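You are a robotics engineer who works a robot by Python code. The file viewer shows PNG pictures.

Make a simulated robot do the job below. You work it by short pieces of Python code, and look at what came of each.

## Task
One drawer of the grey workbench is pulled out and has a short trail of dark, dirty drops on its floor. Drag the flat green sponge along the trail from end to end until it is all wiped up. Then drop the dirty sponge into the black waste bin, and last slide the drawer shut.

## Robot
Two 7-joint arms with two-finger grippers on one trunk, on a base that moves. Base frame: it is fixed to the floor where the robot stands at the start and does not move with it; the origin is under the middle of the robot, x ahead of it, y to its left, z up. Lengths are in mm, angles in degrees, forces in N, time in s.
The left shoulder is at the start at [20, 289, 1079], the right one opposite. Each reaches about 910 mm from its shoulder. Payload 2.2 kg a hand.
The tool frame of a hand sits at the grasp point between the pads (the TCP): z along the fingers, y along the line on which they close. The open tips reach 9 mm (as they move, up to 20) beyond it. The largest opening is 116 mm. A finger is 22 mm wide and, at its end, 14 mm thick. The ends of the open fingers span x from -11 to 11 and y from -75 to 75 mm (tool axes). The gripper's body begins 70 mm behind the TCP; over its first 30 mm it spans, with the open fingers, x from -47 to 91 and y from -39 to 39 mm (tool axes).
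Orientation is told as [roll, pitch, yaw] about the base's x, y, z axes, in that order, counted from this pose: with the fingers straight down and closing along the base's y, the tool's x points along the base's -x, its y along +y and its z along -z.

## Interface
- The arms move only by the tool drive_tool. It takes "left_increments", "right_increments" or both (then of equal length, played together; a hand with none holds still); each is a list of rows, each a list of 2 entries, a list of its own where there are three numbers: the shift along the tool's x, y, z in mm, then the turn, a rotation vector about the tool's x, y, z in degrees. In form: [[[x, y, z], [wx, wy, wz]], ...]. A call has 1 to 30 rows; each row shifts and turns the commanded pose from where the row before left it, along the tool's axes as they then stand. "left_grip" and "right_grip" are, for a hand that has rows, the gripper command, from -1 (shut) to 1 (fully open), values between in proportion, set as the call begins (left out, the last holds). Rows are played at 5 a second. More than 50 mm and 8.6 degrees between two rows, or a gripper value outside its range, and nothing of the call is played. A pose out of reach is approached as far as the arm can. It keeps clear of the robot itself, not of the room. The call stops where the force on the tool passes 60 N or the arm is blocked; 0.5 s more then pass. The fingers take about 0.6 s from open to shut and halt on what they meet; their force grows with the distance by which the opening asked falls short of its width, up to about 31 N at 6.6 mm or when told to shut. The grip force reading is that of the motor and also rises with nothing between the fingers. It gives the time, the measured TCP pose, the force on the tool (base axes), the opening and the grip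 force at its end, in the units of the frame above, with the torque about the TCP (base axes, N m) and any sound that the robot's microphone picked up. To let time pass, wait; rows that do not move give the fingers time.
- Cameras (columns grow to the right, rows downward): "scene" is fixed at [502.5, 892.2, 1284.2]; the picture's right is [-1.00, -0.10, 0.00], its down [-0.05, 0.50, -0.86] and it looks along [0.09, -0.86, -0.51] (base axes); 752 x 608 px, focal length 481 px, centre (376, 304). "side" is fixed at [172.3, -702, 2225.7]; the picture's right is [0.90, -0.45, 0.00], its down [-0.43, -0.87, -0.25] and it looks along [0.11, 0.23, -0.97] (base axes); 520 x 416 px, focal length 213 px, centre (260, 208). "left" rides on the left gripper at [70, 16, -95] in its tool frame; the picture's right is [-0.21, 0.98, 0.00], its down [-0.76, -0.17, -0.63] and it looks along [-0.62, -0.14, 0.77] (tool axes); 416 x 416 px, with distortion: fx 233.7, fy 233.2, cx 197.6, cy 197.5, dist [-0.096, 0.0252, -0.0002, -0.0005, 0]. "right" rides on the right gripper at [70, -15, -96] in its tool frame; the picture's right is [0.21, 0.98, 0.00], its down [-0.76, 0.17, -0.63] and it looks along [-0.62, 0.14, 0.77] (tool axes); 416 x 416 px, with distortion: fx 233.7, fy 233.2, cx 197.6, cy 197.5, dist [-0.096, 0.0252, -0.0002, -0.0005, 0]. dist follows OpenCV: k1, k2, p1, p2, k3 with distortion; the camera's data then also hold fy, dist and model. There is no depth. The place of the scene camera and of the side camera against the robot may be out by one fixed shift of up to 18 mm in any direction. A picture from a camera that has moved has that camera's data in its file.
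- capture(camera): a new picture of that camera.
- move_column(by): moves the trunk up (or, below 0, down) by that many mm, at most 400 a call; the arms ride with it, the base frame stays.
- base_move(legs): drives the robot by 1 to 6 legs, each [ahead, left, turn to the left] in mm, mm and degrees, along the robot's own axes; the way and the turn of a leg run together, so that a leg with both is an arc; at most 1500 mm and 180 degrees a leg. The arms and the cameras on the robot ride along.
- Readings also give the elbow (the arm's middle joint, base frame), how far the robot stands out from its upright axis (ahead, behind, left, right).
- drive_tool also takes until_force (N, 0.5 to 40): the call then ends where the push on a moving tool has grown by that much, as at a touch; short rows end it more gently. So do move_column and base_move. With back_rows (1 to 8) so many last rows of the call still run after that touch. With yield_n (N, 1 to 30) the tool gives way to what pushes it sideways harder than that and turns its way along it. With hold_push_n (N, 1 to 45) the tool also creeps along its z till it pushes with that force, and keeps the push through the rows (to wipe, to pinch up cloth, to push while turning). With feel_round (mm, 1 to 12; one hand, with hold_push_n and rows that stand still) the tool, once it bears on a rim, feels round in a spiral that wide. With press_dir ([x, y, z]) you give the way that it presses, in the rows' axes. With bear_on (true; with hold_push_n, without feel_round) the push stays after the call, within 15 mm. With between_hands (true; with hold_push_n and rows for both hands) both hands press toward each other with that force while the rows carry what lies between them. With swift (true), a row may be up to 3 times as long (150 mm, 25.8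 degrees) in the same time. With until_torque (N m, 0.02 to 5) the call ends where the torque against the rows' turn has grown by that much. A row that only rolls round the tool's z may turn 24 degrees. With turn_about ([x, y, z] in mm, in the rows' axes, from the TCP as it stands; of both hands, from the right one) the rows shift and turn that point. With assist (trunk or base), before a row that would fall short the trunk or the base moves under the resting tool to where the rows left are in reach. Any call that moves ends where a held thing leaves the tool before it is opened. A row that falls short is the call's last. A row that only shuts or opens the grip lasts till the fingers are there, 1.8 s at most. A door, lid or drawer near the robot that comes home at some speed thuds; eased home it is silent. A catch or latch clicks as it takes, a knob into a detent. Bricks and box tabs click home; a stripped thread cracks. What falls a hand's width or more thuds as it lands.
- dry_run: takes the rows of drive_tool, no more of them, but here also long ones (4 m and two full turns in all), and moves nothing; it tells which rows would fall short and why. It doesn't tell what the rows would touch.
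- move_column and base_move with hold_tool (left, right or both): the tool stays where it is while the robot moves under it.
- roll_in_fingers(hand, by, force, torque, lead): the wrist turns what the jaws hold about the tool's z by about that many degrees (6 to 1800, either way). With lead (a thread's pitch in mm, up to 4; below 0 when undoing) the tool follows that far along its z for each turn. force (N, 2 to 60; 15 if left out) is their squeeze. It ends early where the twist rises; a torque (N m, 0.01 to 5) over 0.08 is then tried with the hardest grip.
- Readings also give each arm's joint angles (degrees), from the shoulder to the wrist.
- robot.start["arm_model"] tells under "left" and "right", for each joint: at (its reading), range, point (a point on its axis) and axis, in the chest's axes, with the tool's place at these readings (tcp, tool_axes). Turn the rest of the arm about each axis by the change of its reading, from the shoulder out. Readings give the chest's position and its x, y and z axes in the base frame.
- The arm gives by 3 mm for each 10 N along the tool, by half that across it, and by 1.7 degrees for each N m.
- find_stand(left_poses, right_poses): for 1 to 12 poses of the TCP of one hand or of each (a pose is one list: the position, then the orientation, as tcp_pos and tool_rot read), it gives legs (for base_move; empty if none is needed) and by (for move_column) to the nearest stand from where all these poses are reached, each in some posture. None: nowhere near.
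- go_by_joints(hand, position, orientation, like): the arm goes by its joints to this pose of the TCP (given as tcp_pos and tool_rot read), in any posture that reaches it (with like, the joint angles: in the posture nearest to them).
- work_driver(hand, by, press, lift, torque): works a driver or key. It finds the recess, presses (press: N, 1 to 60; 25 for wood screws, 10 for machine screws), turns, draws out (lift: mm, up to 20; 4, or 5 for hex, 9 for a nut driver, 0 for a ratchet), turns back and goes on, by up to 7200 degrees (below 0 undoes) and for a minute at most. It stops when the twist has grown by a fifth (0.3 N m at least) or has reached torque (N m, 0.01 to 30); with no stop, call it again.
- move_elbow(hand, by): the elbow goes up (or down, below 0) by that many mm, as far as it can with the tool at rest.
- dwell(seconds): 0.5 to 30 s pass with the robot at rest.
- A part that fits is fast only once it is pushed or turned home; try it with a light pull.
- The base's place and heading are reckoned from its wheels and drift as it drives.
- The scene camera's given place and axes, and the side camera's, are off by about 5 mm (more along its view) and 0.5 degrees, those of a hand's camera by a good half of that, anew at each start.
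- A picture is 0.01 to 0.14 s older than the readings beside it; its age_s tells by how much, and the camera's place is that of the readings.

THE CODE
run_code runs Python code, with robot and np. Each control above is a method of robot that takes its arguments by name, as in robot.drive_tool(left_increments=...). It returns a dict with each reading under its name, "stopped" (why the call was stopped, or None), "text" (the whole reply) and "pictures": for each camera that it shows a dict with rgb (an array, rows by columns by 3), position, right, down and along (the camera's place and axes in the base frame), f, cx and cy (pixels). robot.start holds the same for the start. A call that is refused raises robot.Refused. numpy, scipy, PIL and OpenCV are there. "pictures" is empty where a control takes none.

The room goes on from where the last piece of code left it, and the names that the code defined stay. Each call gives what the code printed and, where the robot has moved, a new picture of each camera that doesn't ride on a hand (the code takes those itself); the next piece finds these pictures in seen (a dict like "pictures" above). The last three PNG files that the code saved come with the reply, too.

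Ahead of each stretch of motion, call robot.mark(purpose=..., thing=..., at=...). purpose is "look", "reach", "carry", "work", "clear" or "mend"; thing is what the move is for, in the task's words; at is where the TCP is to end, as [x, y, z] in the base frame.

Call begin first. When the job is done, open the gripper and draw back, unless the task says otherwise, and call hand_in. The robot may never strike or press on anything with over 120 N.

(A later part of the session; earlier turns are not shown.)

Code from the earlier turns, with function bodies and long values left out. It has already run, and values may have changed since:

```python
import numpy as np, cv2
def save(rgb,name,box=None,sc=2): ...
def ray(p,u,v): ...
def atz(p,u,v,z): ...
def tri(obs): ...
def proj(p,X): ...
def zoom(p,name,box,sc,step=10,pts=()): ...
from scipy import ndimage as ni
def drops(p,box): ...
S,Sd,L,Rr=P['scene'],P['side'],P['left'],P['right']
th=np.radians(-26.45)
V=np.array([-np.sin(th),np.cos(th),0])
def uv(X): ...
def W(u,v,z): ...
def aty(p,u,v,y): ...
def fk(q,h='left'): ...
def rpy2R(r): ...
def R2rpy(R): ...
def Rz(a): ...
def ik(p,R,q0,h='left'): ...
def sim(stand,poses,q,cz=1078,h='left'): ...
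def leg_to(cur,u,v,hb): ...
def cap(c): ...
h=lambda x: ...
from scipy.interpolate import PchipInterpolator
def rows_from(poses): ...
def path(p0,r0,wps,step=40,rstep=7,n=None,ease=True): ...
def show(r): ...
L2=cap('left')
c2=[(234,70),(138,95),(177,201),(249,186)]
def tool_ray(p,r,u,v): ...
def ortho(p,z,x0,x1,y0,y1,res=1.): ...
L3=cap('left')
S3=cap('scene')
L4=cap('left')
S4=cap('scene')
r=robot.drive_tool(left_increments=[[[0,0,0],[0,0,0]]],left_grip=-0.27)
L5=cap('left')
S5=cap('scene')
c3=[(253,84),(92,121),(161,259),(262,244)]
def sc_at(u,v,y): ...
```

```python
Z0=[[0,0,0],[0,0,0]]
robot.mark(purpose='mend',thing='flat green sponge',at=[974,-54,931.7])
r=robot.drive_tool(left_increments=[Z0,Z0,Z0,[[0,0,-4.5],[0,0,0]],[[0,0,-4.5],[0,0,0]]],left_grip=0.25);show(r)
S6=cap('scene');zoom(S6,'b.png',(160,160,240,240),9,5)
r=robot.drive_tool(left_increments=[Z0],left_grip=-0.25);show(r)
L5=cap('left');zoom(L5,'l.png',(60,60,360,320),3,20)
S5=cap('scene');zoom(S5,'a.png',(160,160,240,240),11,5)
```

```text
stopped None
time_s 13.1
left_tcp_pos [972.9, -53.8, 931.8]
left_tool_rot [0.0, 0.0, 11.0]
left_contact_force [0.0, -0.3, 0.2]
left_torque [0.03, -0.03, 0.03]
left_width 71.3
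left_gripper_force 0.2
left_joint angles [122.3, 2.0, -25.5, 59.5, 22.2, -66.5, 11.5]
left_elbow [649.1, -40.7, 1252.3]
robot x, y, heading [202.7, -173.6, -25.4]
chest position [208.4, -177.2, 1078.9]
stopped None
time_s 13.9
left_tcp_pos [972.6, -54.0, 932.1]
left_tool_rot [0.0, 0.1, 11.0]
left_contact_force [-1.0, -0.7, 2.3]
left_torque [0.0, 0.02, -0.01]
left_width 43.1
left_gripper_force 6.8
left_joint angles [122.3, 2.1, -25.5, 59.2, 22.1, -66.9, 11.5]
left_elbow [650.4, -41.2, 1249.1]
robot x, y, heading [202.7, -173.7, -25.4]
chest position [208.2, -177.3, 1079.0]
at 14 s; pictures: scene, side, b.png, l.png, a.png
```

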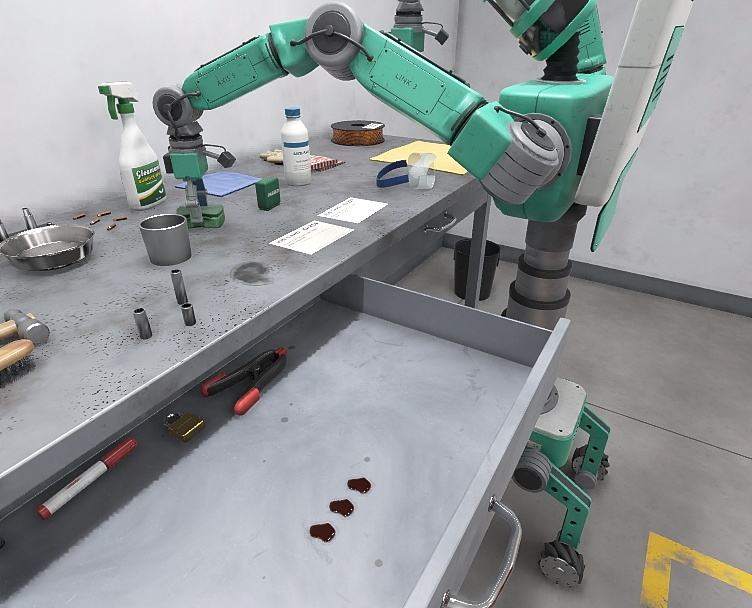

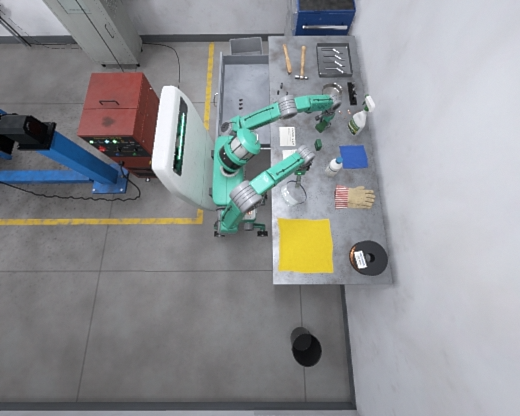

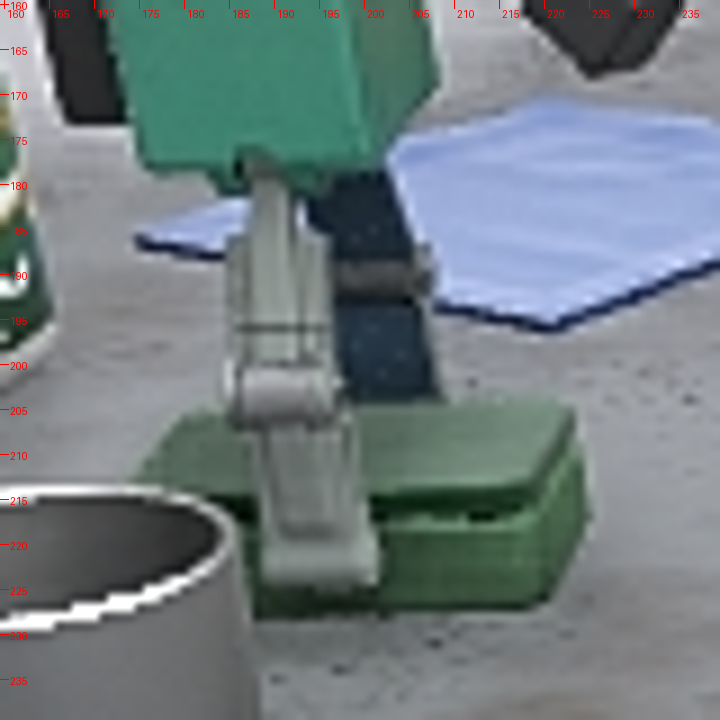

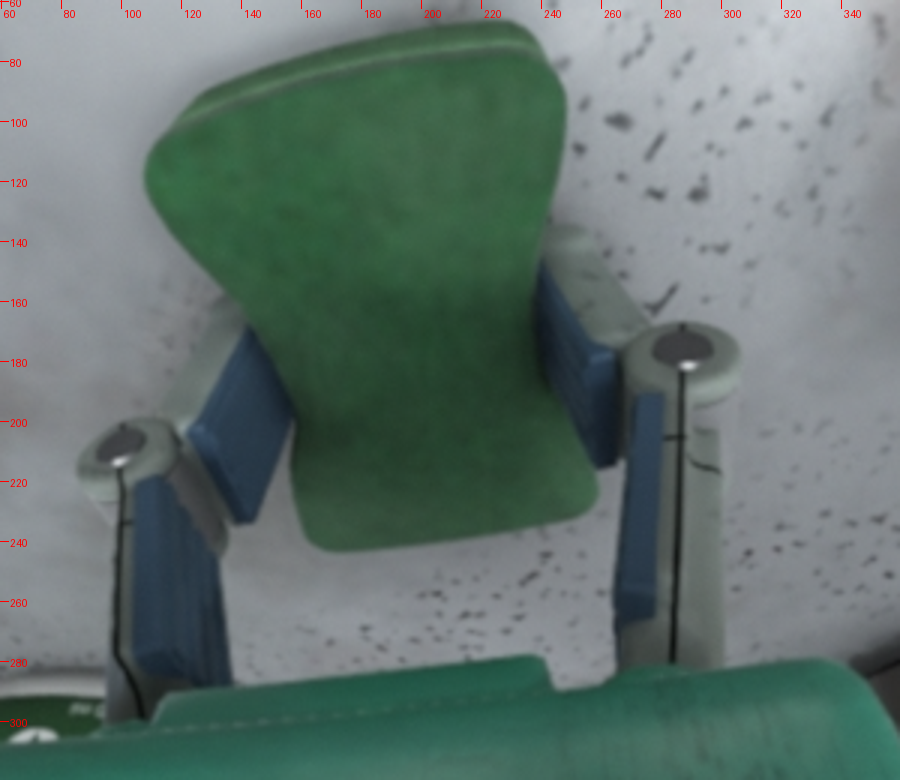

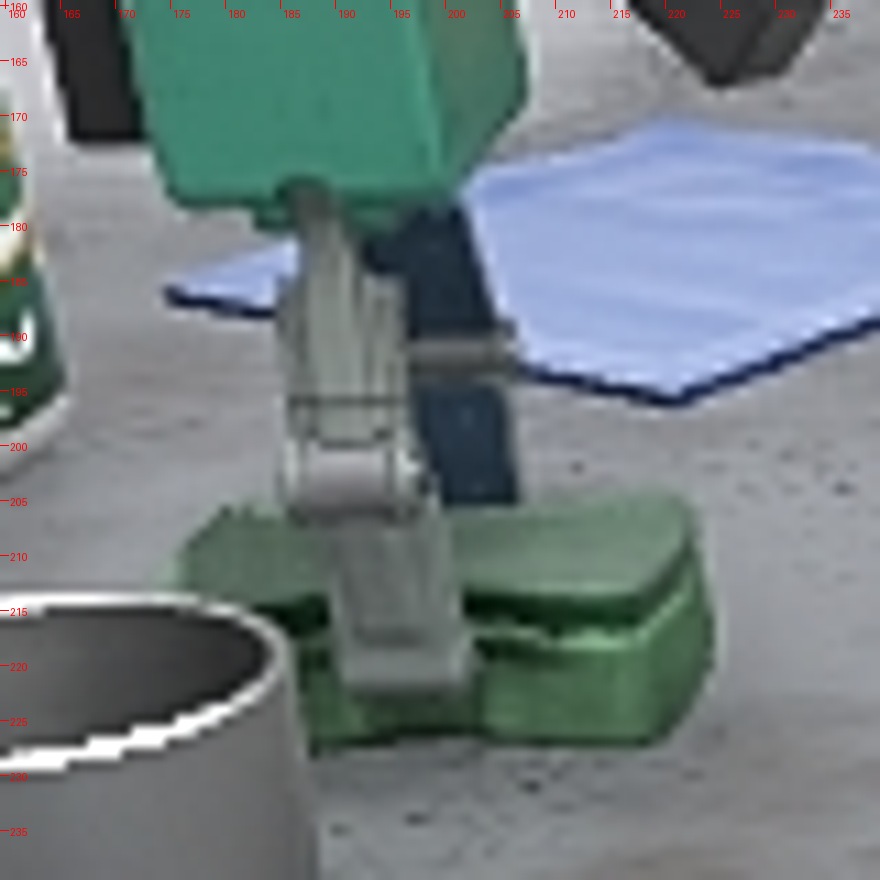

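```python
yaw=np.degrees(th)
rows=path(r['left_tcp_pos'],r['left_tool_rot'],[(W(888,386,985),(0,0,11)),(W(790,430,1045),(0,0,4)),(W(480,670,1030),(0,0,-16)),(W(335,780,930),(0,0,-24.5)),(W(300,800,805),(0,0,yaw))],step=42)
d=robot.dry_run(left_increments=rows);print(len(rows),d['text'])
if 'every row is in reach' in d['text']:
    robot.mark(purpose='carry',thing='flat green sponge',at=W(300,800,776).tolist())
    r=robot.drive_tool(left_increments=rows);show(r);print(uv(r['left_tcp_pos']))
    L6=cap('left');zoom(L6,'l.png',(0,0,416,320),2.5,20)
```

```text
23 every row is in reach
stopped None
time_s 19.0
left_tcp_pos [627.6, 584.2, 809.0]
left_tool_rot [0.1, 0.0, -26.2]
left_contact_force [0.4, -0.7, 0.0]
left_torque [0.02, 0.01, 0.04]
left_width 42.9
left_gripper_force 6.5
left_joint angles [150.8, 55.9, -80.6, 79.3, 30.4, -46.1, -107.1]
left_elbow [565.4, 325.7, 1232.0]
robot x, y, heading [202.7, -173.6, -25.4]
chest position [208.0, -173.3, 1078.5]
[301.7 802.6 809. ]
at 19 s; pictures: scene, side, l.png
```

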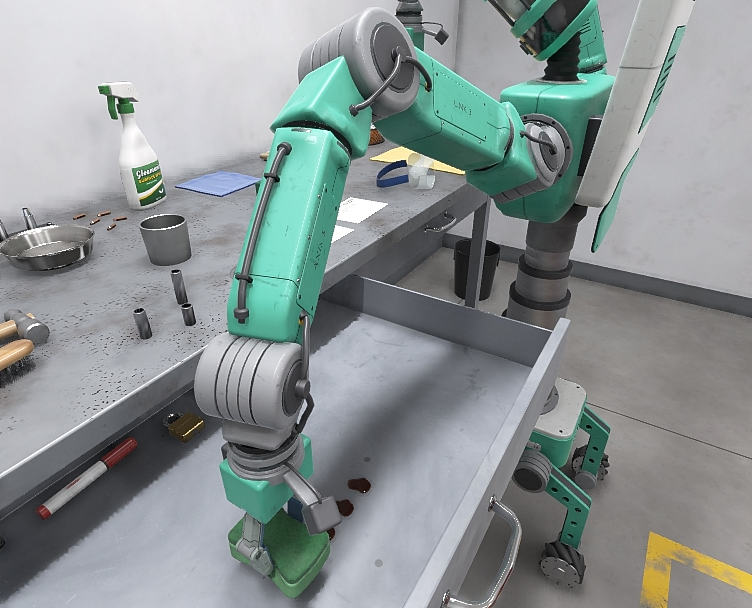

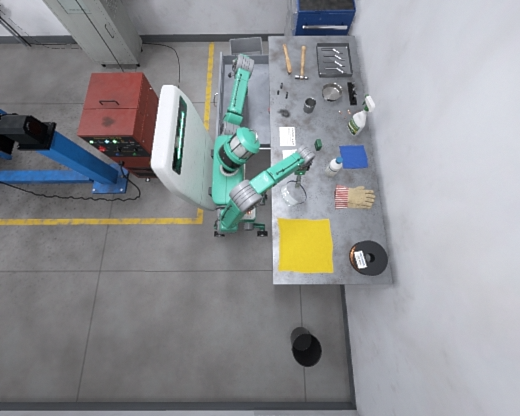

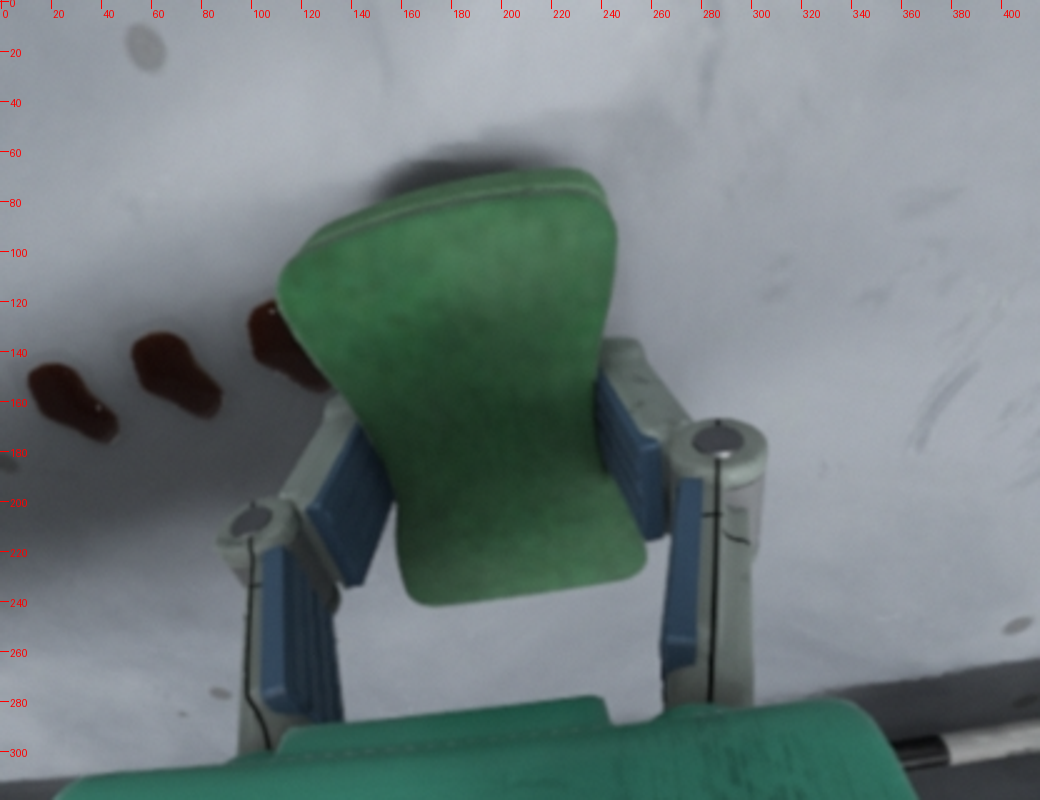

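```python
for z in (738,742): print([uv(atz(L6,u,v,z)) for u,v in [(27,159),(69,148),(114,137)]])
robot.mark(purpose='work',thing='trail of dirty drops',at=W(300,802,772).tolist())
rows=[[[0,0,5],[0,0,0]]]*5+[[[0,0,2],[0,0,0]]]*10
r=robot.drive_tool(left_increments=rows,until_force=3);show(r);print(uv(r['left_tcp_pos']))
L7=cap('left');zoom(L7,'l.png',(0,0,416,320),2.5,20)
S7=cap('scene');zoom(S7,'a.png',(210,470,390,608),6,10)
```

```text
[array([290.5, 657.8, 738. ]), array([290. , 699.4, 738. ]), array([289.7, 739.2, 738. ])]
[array([289.1, 661.6, 742. ]), array([288.5, 702.2, 742. ]), array([288.3, 741.1, 742. ])]
stopped stopped in row 9 (left hand): the force on the tool changed by as much as was asked; the commanded pose now lies on the row's line, as far along as the tool got
time_s 21.2
left_tcp_pos [627.4, 583.6, 780.0]
left_tool_rot [0.2, 0.0, -26.2]
left_contact_force [-0.2, 1.0, 1.8]
left_torque [0.05, -0.01, 0.03]
left_width 43.1
left_gripper_force 6.6
left_joint angles [149.7, 59.0, -78.0, 78.2, 29.7, -43.6, -106.6]
left_elbow [561.8, 331.8, 1215.5]
robot x, y, heading [202.7, -173.6, -25.4]
chest position [207.9, -173.6, 1078.4]
[301.8 802.  780. ]
at 21 s; pictures: scene, side, l.png, a.png
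```

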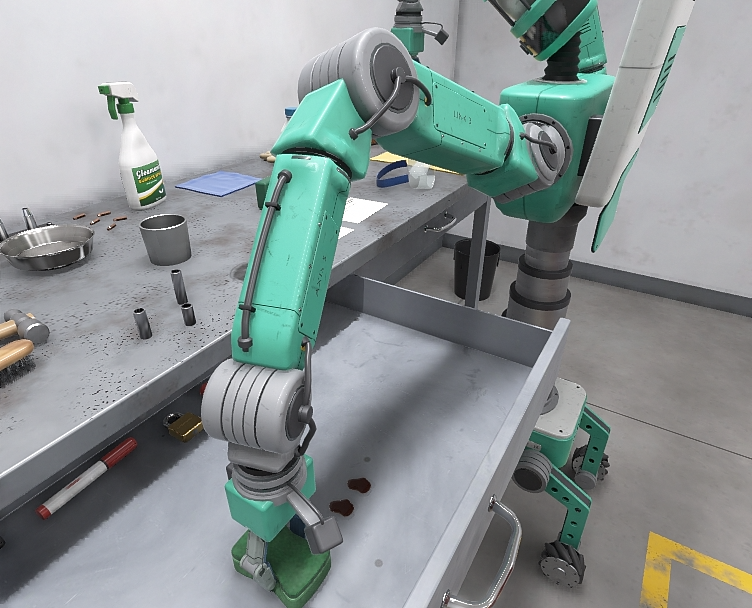

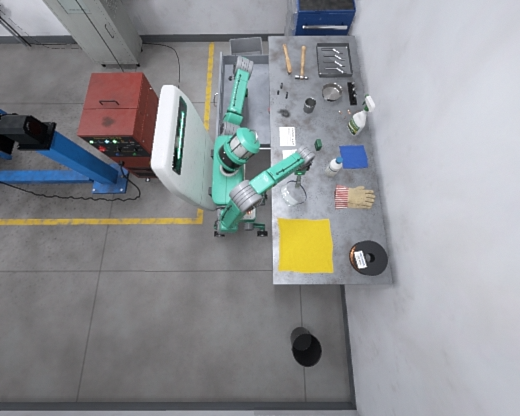

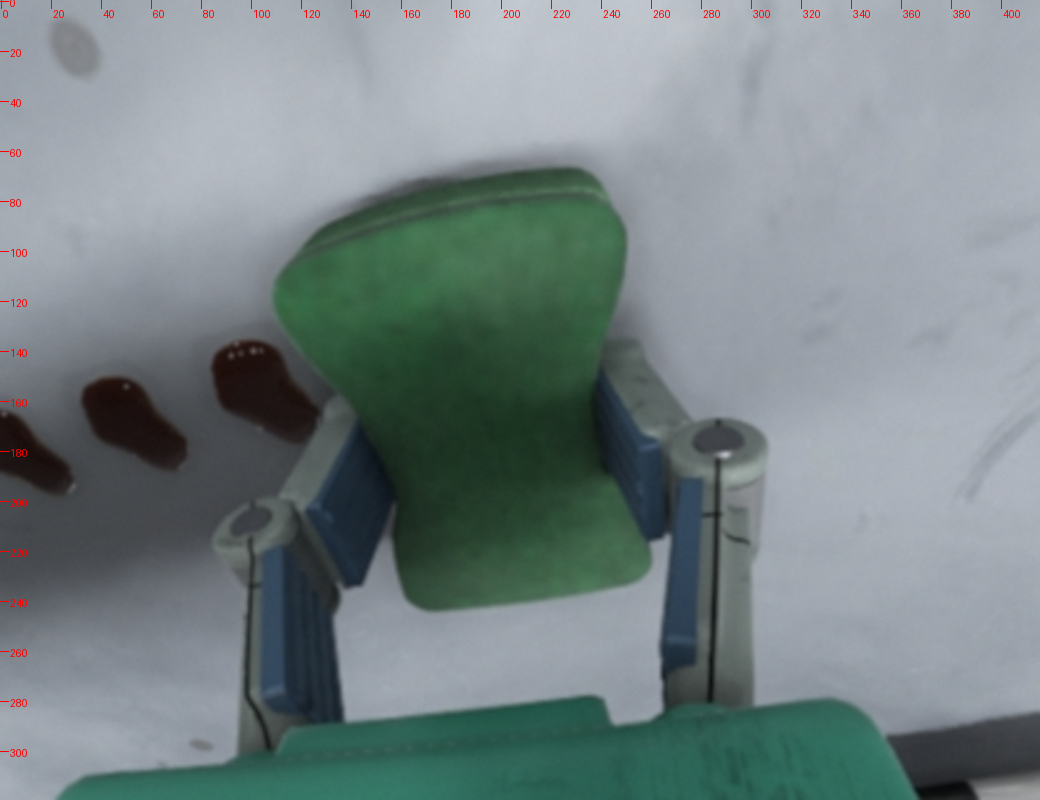

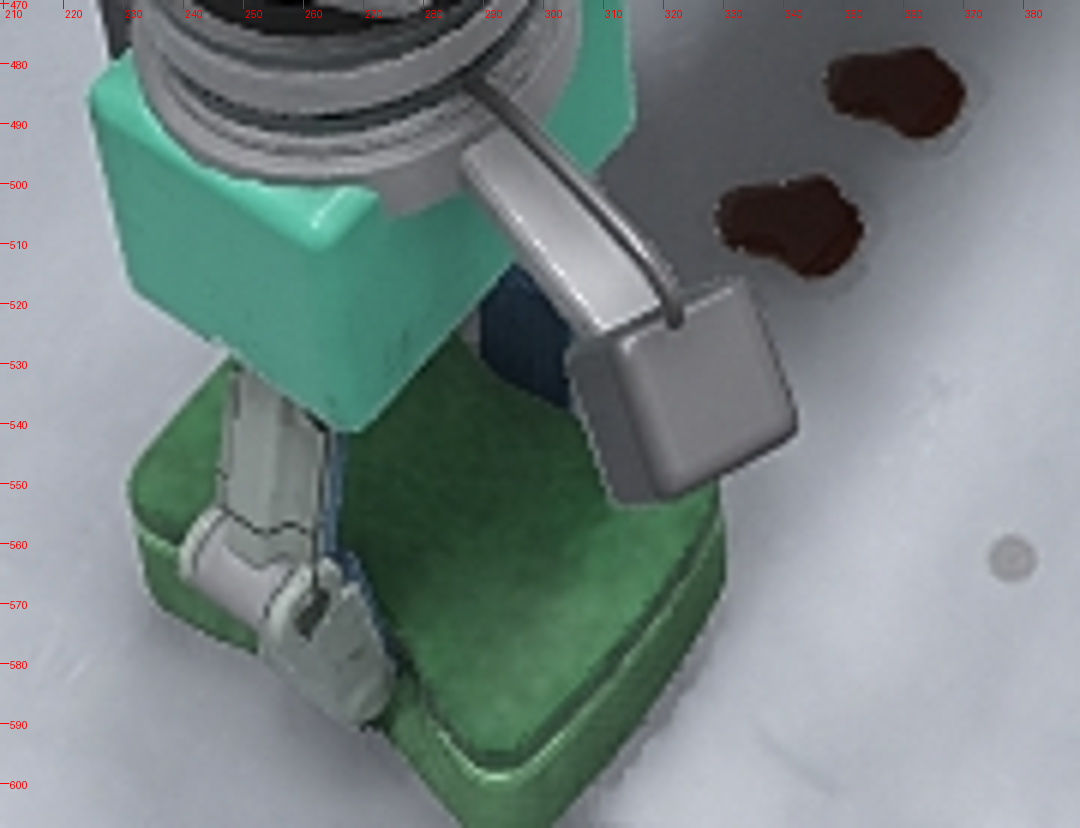

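```python
robot.mark(purpose='work',thing='trail of dirty drops',at=W(294,602,777).tolist())
rows=[Z0,Z0,[[1.5,-3,0],[0,0,0]],[[2,-5,0],[0,0,0]],[[2.5,-8,0],[0,0,0]],[[2,-8,0],[0,0,0]]]+[[[0,-8,0],[0,0,0]]]*22
d=robot.dry_run(left_increments=rows);print(d['text'])
if 'every row is in reach' in d['text']:
    r=robot.drive_tool(left_increments=rows,hold_push_n=5);show(r);print(uv(r['left_tcp_pos']));print(r['text'][:300])
    L8=cap('left');zoom(L8,'l.png',(0,0,416,320),2.5,20)
    S8=cap('scene');zoom(S8,'a.png',(250,400,450,608),5,10)
```

```text
every row is in reach
stopped None
time_s 27.2
left_tcp_pos [529.9, 409.0, 775.9]
left_tool_rot [0.5, 0.1, -26.8]
left_contact_force [2.1, 2.2, 4.3]
left_torque [0.07, -0.03, 0.02]
left_width 43.1
left_gripper_force 6.2
left_joint angles [168.5, 45.1, -83.0, 123.4, 33.2, -11.9, -118.9]
left_elbow [510.7, 306.5, 1307.9]
robot x, y, heading [202.7, -173.6, -25.4]
chest position [206.9, -174.5, 1078.0]
[292.3 602.2 775.9]
time_s: 27.2
left_tcp_pos: [529.9, 409.0, 775.9]
left_tool_rot: [0.5, 0.1, -26.8]
left_contact_force: [2.1, 2.2, 4.3]
left_torque: [0.07, -0.03, 0.02]
left_width: 43.1
left_gripper_force: 6.2
left_joint angles: [168.5, 45.1, -83.0, 123.4, 33.2, -11.9, -118.9]
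left_elbow: [510.7, 306.5, 1307.9]
right
at 28 s; pictures: scene, side, l.png, a.png
```

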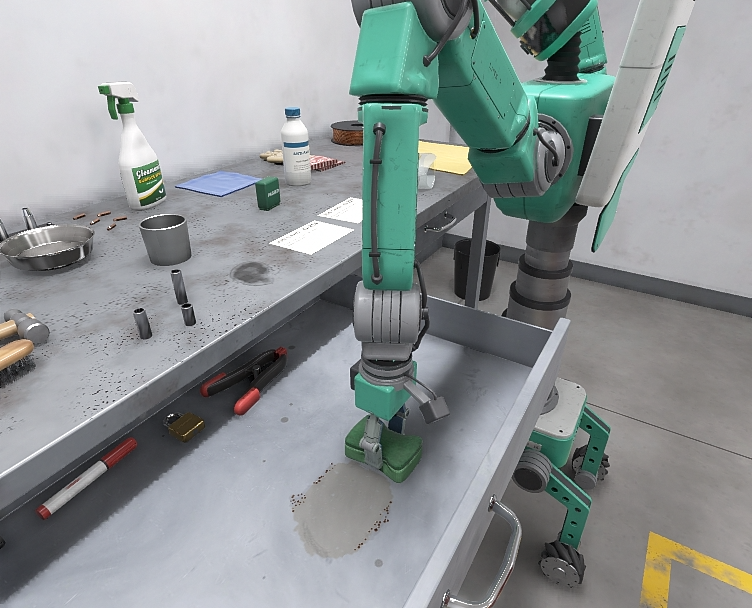

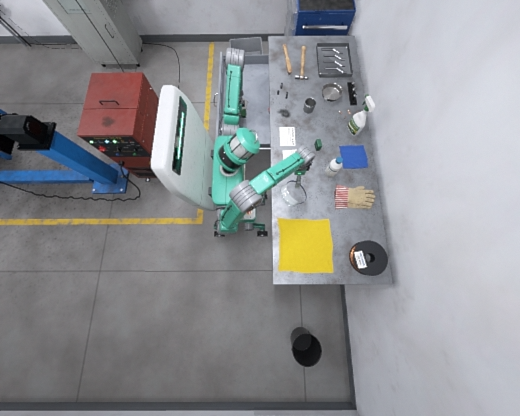

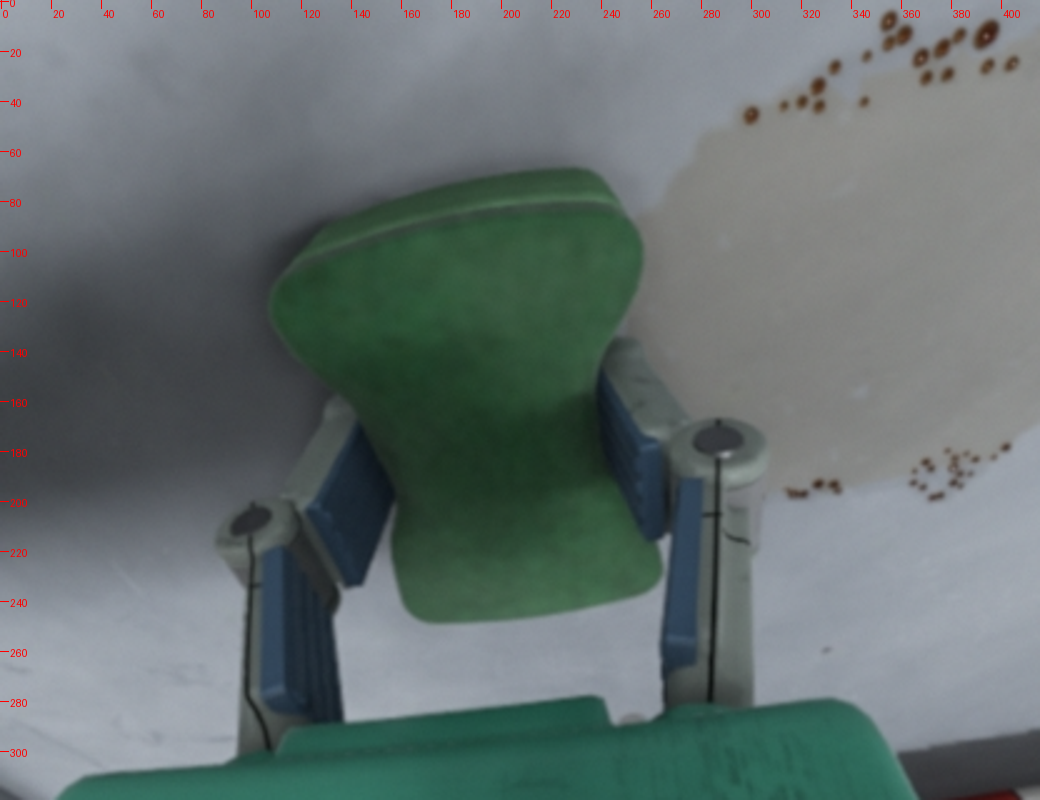

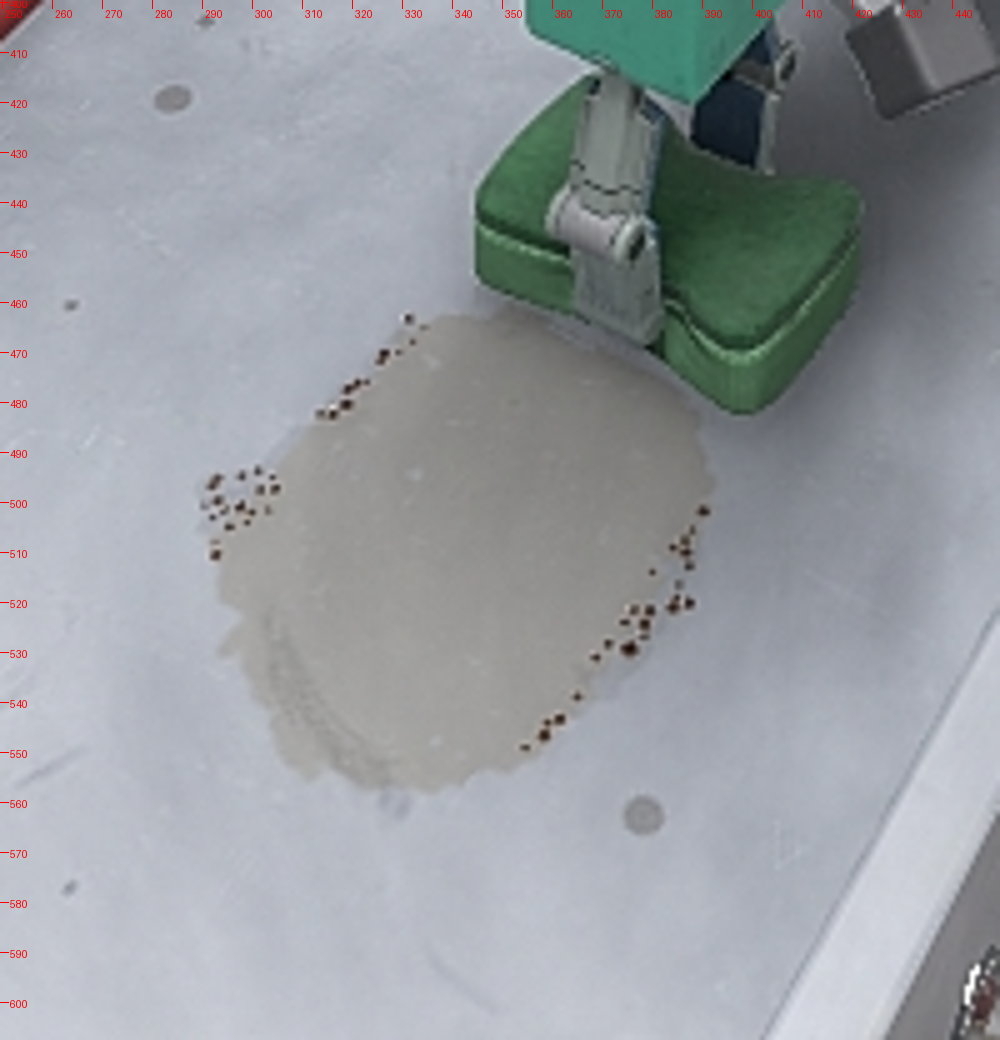

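```python
for u,v in [(290,500),(292,510),(331,463),(390,501),(387,520),(375,529),(355,549),(335,558),(310,555),(294,529),(352,462),(388,482)]: print((u,v),uv(atz(S8,u,v,746)))
print('sponge bottom corners',uv(atz(S8,344,456,746)),uv(atz(S8,401,484,746)),uv(atz(S8,422,456,746)))
r3={'left_tcp_pos':[973.7,-53.9,922.5],'left_tool_rot':[.4,0,11]}
for u,v in [(236,164),(227,172.5)]:
    o,d=tool_ray(S3,r3,u,v);print('cam housing',(o+d*(16-o[1])/d[1]).round(1))
for z in (825,835,845,855,865):
    print(z,'inner',uv(atz(S,404,607,z)),uv(atz(S,559.5,317.3,z)),'outer',uv(atz(S,427,607,z)),uv(atz(S,569.5,319.5,z)),'L outer',uv(atz(L,228,0,z)),uv(atz(L,415,66,z)),'R',uv(atz(Rr,338,2.5,z)))
```

```text
(290, 500) [366.5 733.4 746. ]
(292, 510) [354.5 743.5 746. ]
(331, 463) [357.8 655.9 746. ]
(390, 501) [255.3 665.4 746. ]
(387, 520) [244.3 691.2 746. ]
(375, 529) [250.4 709.7 746. ]
(355, 549) [256.6 744.2 746. ]
(335, 558) [270.1 765.8 746. ]
(310, 555) [297.  778.4 746. ]
(294, 529) [334.8 762.6 746. ]
(352, 462) [333.7 638.7 746. ]
(388, 482) [272.9 641.  746. ]
sponge bottom corners [349.6 635.8 746. ] [256.3 634.5 746. ] [254.7 576.2 746. ]
cam housing [  91.6   16.  -113.5]
cam housing [ 71.3  16.  -96.8]
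825 inner [157.4 807.6 825. ] [163.5 224.4 825. ] outer [139.7 796.4 825. ] [146.5 222.5 825. ] L outer [133.5 514.7 825. ] [129.1 855.6 825. ] R [170.1 255.2 825. ]
835 inner [155.2 812.2 835. ] [161.1 241.8 835. ] outer [137.8 801.4 835. ] [144.4 239.9 835. ] L outer [134.3 513.8 835. ] [130.  846.8 835. ] R [173.6 251.8 835. ]
845 inner [152.9 816.9 845. ] [158.7 259.2 845. ] outer [135.9 806.3 845. ] [142.4 257.4 845. ] L outer [135. 513. 845.] [130.8 838.  845. ] R [177.  248.4 845. ]
855 inner [150.6 821.6 855. ] [156.3 276.6 855. ] outer [134.  811.2 855. ] [140.4 274.8 855. ] L outer [135.8 512.1 855. ] [131.6 829.2 855. ] R [180.4 244.9 855. ]
865 inner [148.3 826.3 865. ] [153.8 294.  865. ] outer [132.1 816.1 865. ] [138.3 292.2 865. ] L outer [136.5 511.2 865. ] [132.5 820.5 865. ] R [183.9 241.5 865. ]
at 28 s; pictures: none, as the robot has not moved
```

```python
def wipe(r,wps,n=30,push=5.5):
    p=np.array([uv(r['left_tcp_pos'])[:2]]+list(wps),float)
    t=np.r_[0,np.cumsum(np.linalg.norm(np.diff(p,axis=0),axis=1))];f=PchipInterpolator(t,p)
    q=f(np.linspace(0,t[-1],n+1));dq=np.diff(q,axis=0)
    rows=[[[float(-a),float(b),0],[0,0,0]] for a,b in dq]
    d=robot.dry_run(left_increments=rows)
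    assert 'every row is in reach' in d['text'],d['text']
    robot.mark(purpose='work',thing='trail of dirty drops',at=W(*wps[-1],776).tolist())
    r=robot.drive_tool(left_increments=rows,hold_push_n=push)
    print(r['stopped'],uv(r['left_tcp_pos']),r['left_tool_rot'],r['left_contact_force'],r['left_width'],r['left_gripper_force'])
    return r
r=wipe(r,[(270,615),(264,645),(264,790),(275,812),(295,816)])
S9=cap('scene');zoom(S9,'b.png',(250,400,450,608),4,10)
if not r['stopped']:
    r=wipe(r,[(316,811),(326,788),(326,700),(324,595)])
L8=cap('left');zoom(L8,'l.png',(0,0,416,320),2.5,20)
S8=cap('scene');zoom(S8,'a.png',(230,400,450,608),5,10)
```

```text
None [294.  817.9 775.8] [0.2, 0.4, -26.7] [-2.5, 0.5, 5.1] 43.1 6.5
None [324.6 594.9 773.9] [0.6, 0.1, -26.8] [0.9, 3.1, 5.5] 43.1 6.1
at 40 s; pictures: scene, side, b.png, l.png, a.png
```

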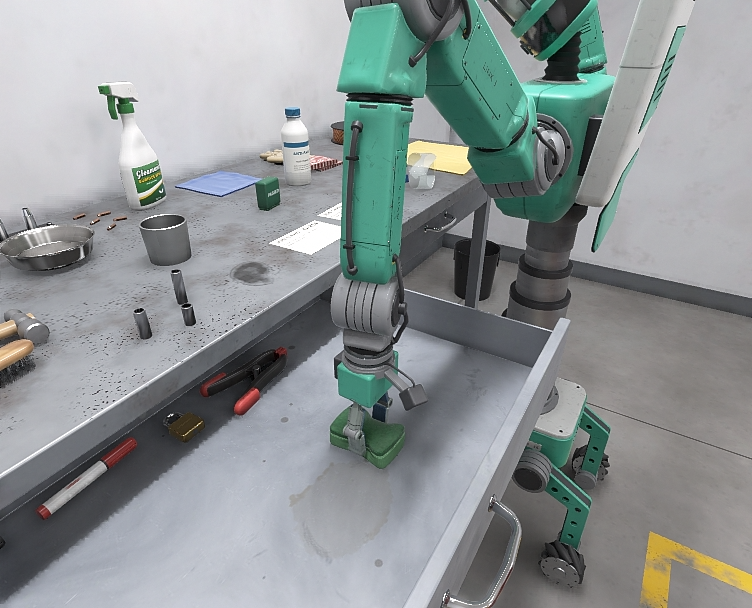

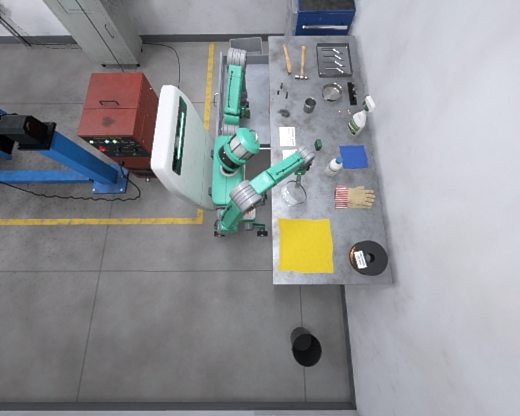

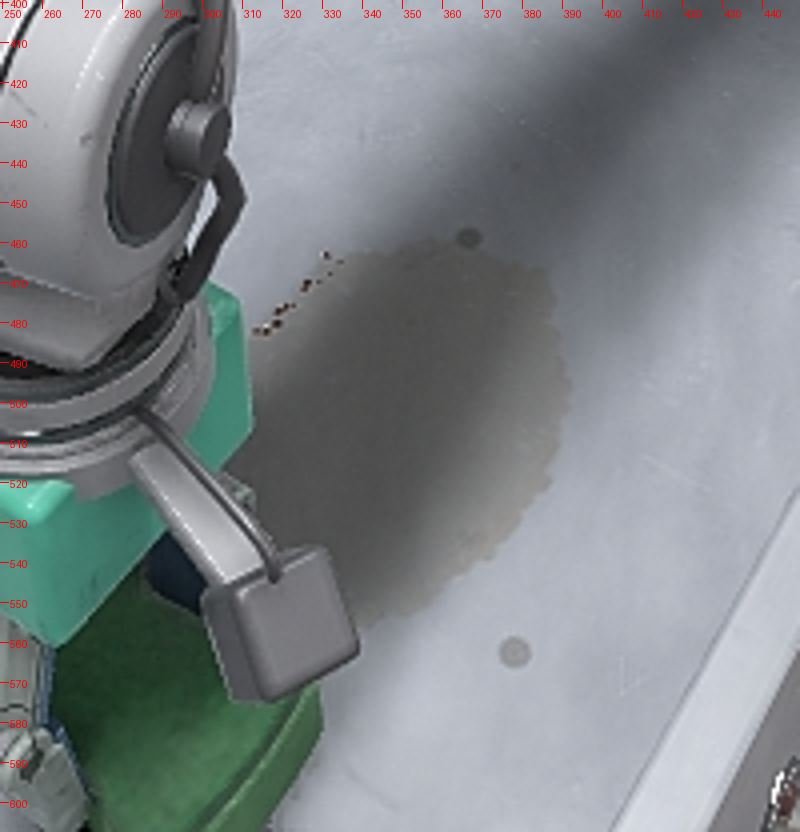

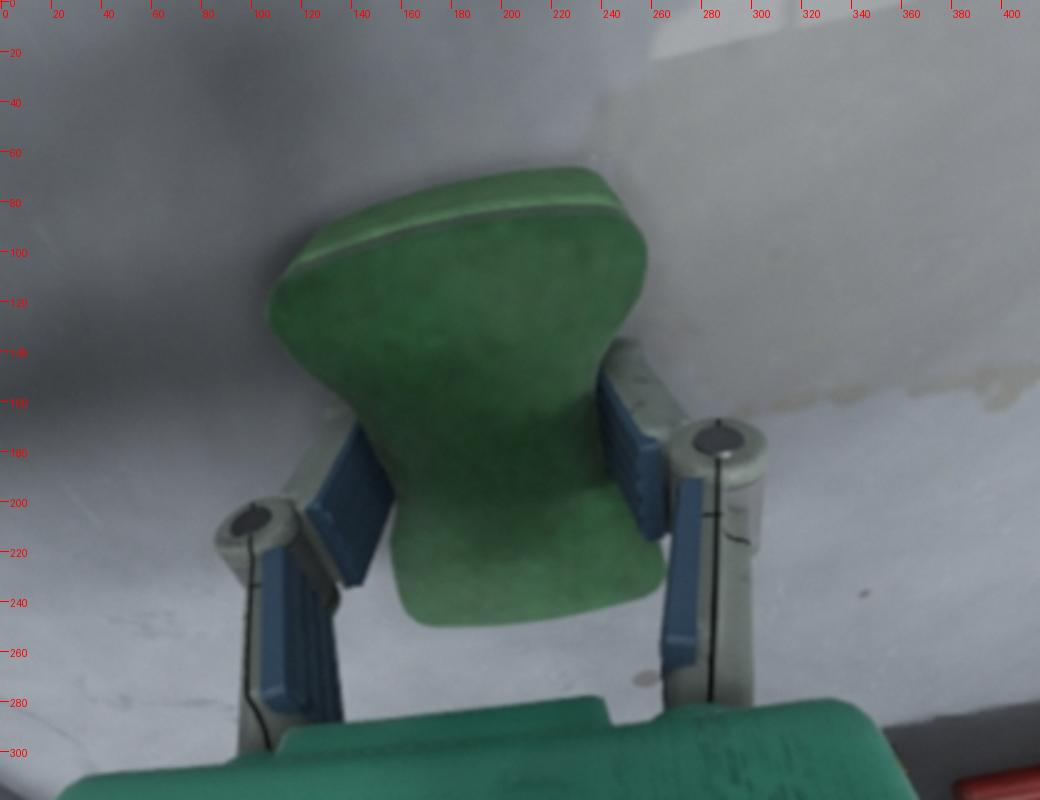

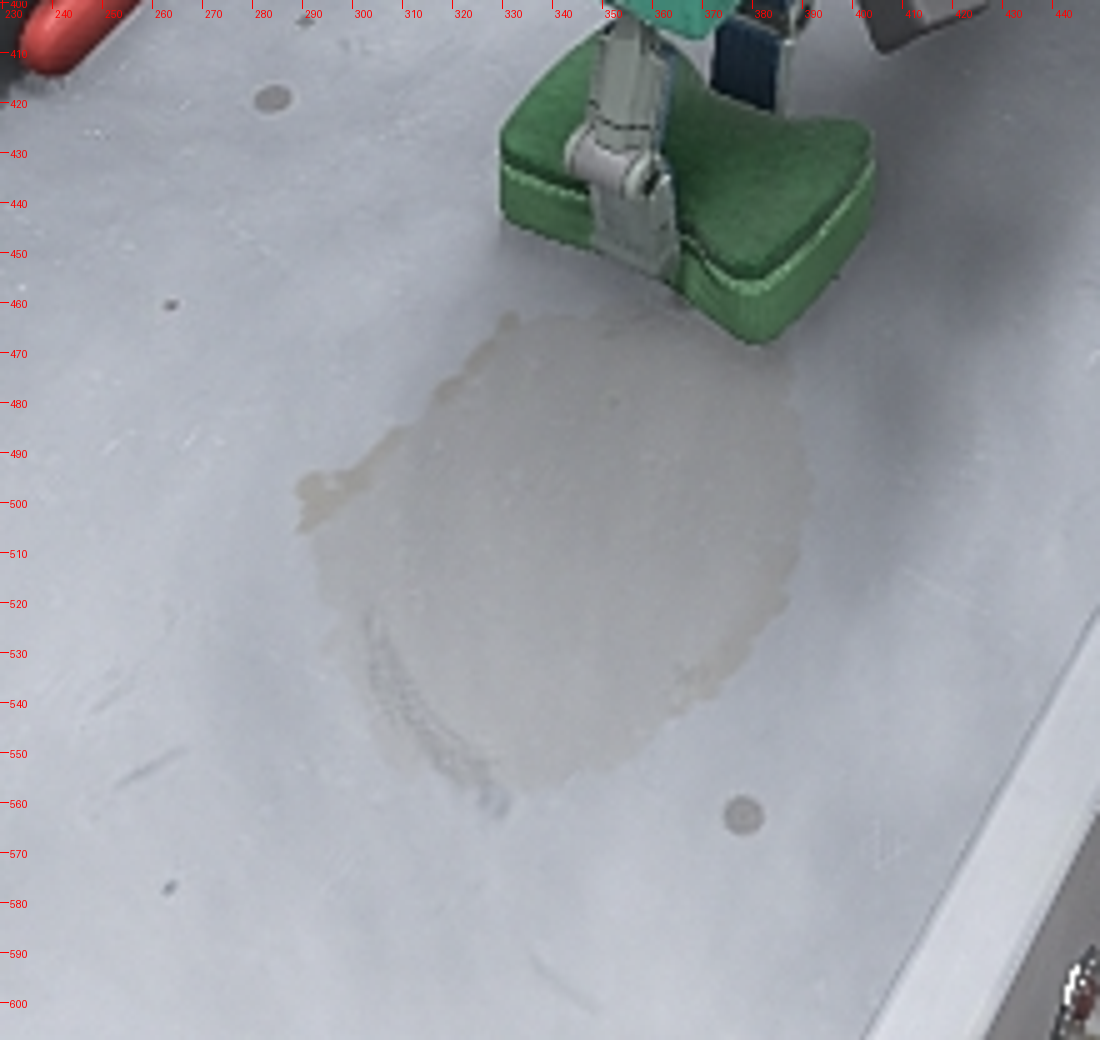

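```python
def tint(p):
    a=ni.gaussian_filter(p['rgb'].astype(float),(1.2,1.2,0))+1;return np.log(a[...,0]/a[...,2])
def tmap(p,name):
    t=tint(p)-tint(S);t-=np.median(t[560:600,200:260])
    im=np.clip(128+t*1000,0,255);zoom({'rgb':np.dstack([im]*3)},name,(230,400,450,608),4,20);return t
t9=tmap(S9,'b.png');t8=tmap(S8,'a.png')
for u,v in [(375,500),(345,500),(320,495),(293,498),(372,533),(345,540),(355,475)]: print((u,v),t9[v-2:v+3,u-2:u+3].mean().round(3),t8[v-2:v+3,u-2:u+3].mean().round(3))
```

```text
(375, 500) 0.074 0.031
(345, 500) -0.341 -0.39
(320, 495) 0.079 0.033
(293, 498) 0.052 0.083
(372, 533) 0.086 0.048
(345, 540) 0.065 0.017
(355, 475) 0.086 0.037
at 40 s; pictures: b.png, a.png
```

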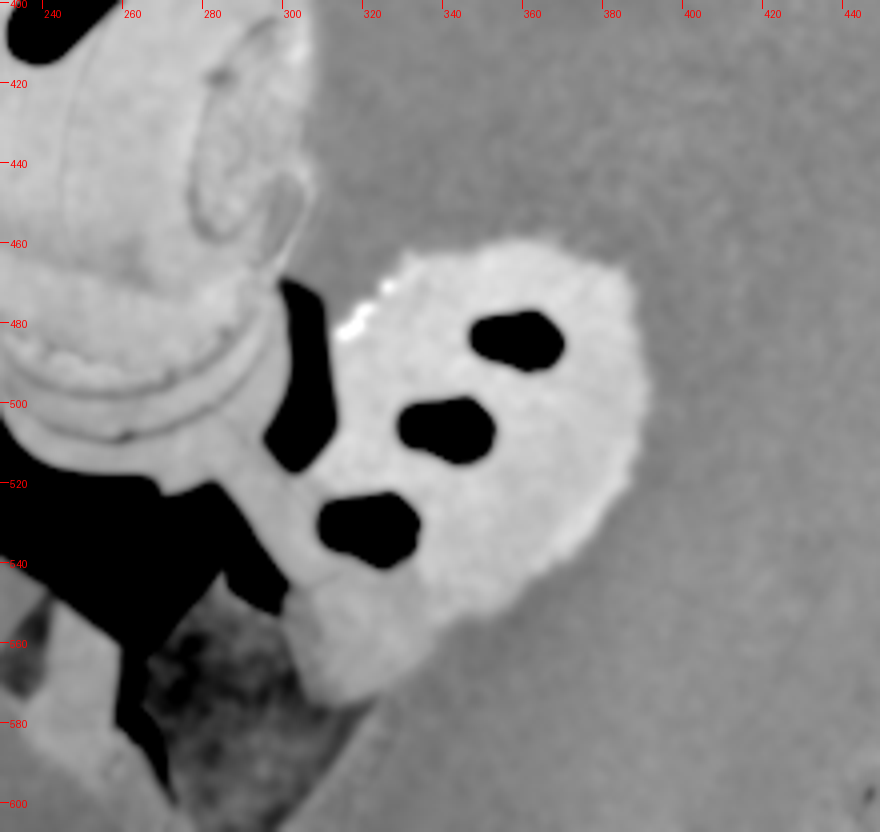

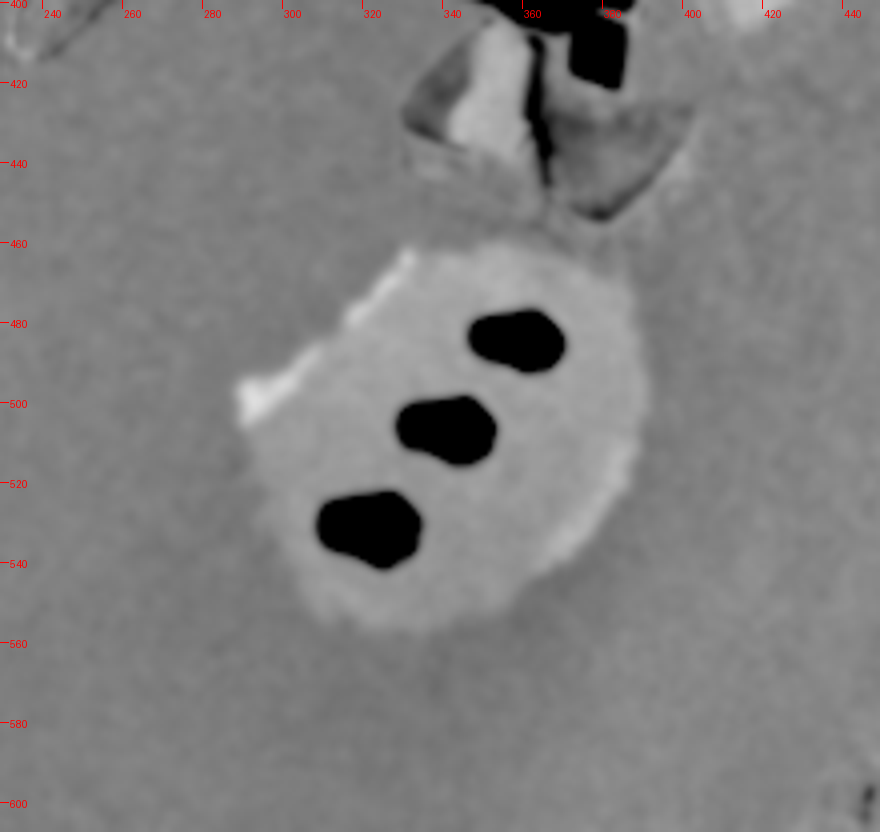

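```python
rows=path(r['left_tcp_pos'],r['left_tool_rot'],[(W(328,592,850),(0,0,yaw)),(W(370,545,940),(0,0,yaw)),(W(440,470,975),(0,0,yaw))],step=38)
d=robot.dry_run(left_increments=rows);print(len(rows),d['text'])
assert 'every row is in reach' in d['text']
robot.mark(purpose='carry',thing='dirty sponge',at=W(835,-1227,340).tolist())
r=robot.drive_tool(left_increments=rows);show(r);print(uv(r['left_tcp_pos']))
S10=cap('scene');zoom(S10,'a.png',(230,380,450,608),4,20);t=tmap(S10,'b.png')
Sd10=cap('side');zoom(Sd10,'c.png',(190,190,330,380),5,10)
def atv(p,u,v,vv):
    o,d=ray(p,u,v);return uv(o+d*(vv-o@V)/(d@V))
for vv in (-590,-630): print('leg',atv(S,471,240,vv),atv(S,482.5,240,vv),atv(S,486,240,vv))
print('wheel',uv(atz(Sd10,267,233,50)),uv(atz(Sd10,262,237,50)))
q=sim((300,-1161,-30),[((835,-1227,345),(0,-20,-30))],np.array(r['left_joint angles']))
```

```text
9 every row is in reach
stopped None
time_s 42.8
left_tcp_pos [605.3, 224.3, 974.2]
left_tool_rot [-0.2, -0.1, -26.2]
left_contact_force [-0.6, -0.2, -0.5]
left_torque [-0.02, 0.01, 0.0]
left_width 43.0
left_gripper_force 5.8
left_joint angles [154.8, -6.0, -67.7, 137.1, 37.9, -44.9, -94.9]
left_elbow [491.2, -6.8, 1405.6]
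robot x, y, heading [202.7, -173.6, -25.4]
chest position [206.0, -176.8, 1079.5]
[442.  470.4 974.2]
leg [ 643.6 -590.   576.7] [ 599.3 -590.   586.7] [ 586.  -590.   589.6]
leg [ 658.3 -630.   559.2] [ 612.8 -630.   569.4] [ 599.3 -630.   572.4]
wheel [ 538.9 -246.1   50. ] [ 487.4 -287.    50. ]
(835, -1227, 345) (0, -20, -30) [  55.  -13.  -20.   39.  155.   -2. -131.] 0.1 elbow [  659. -1122.   850.]
at 43 s; pictures: scene, side, a.png, b.png, c.png
```

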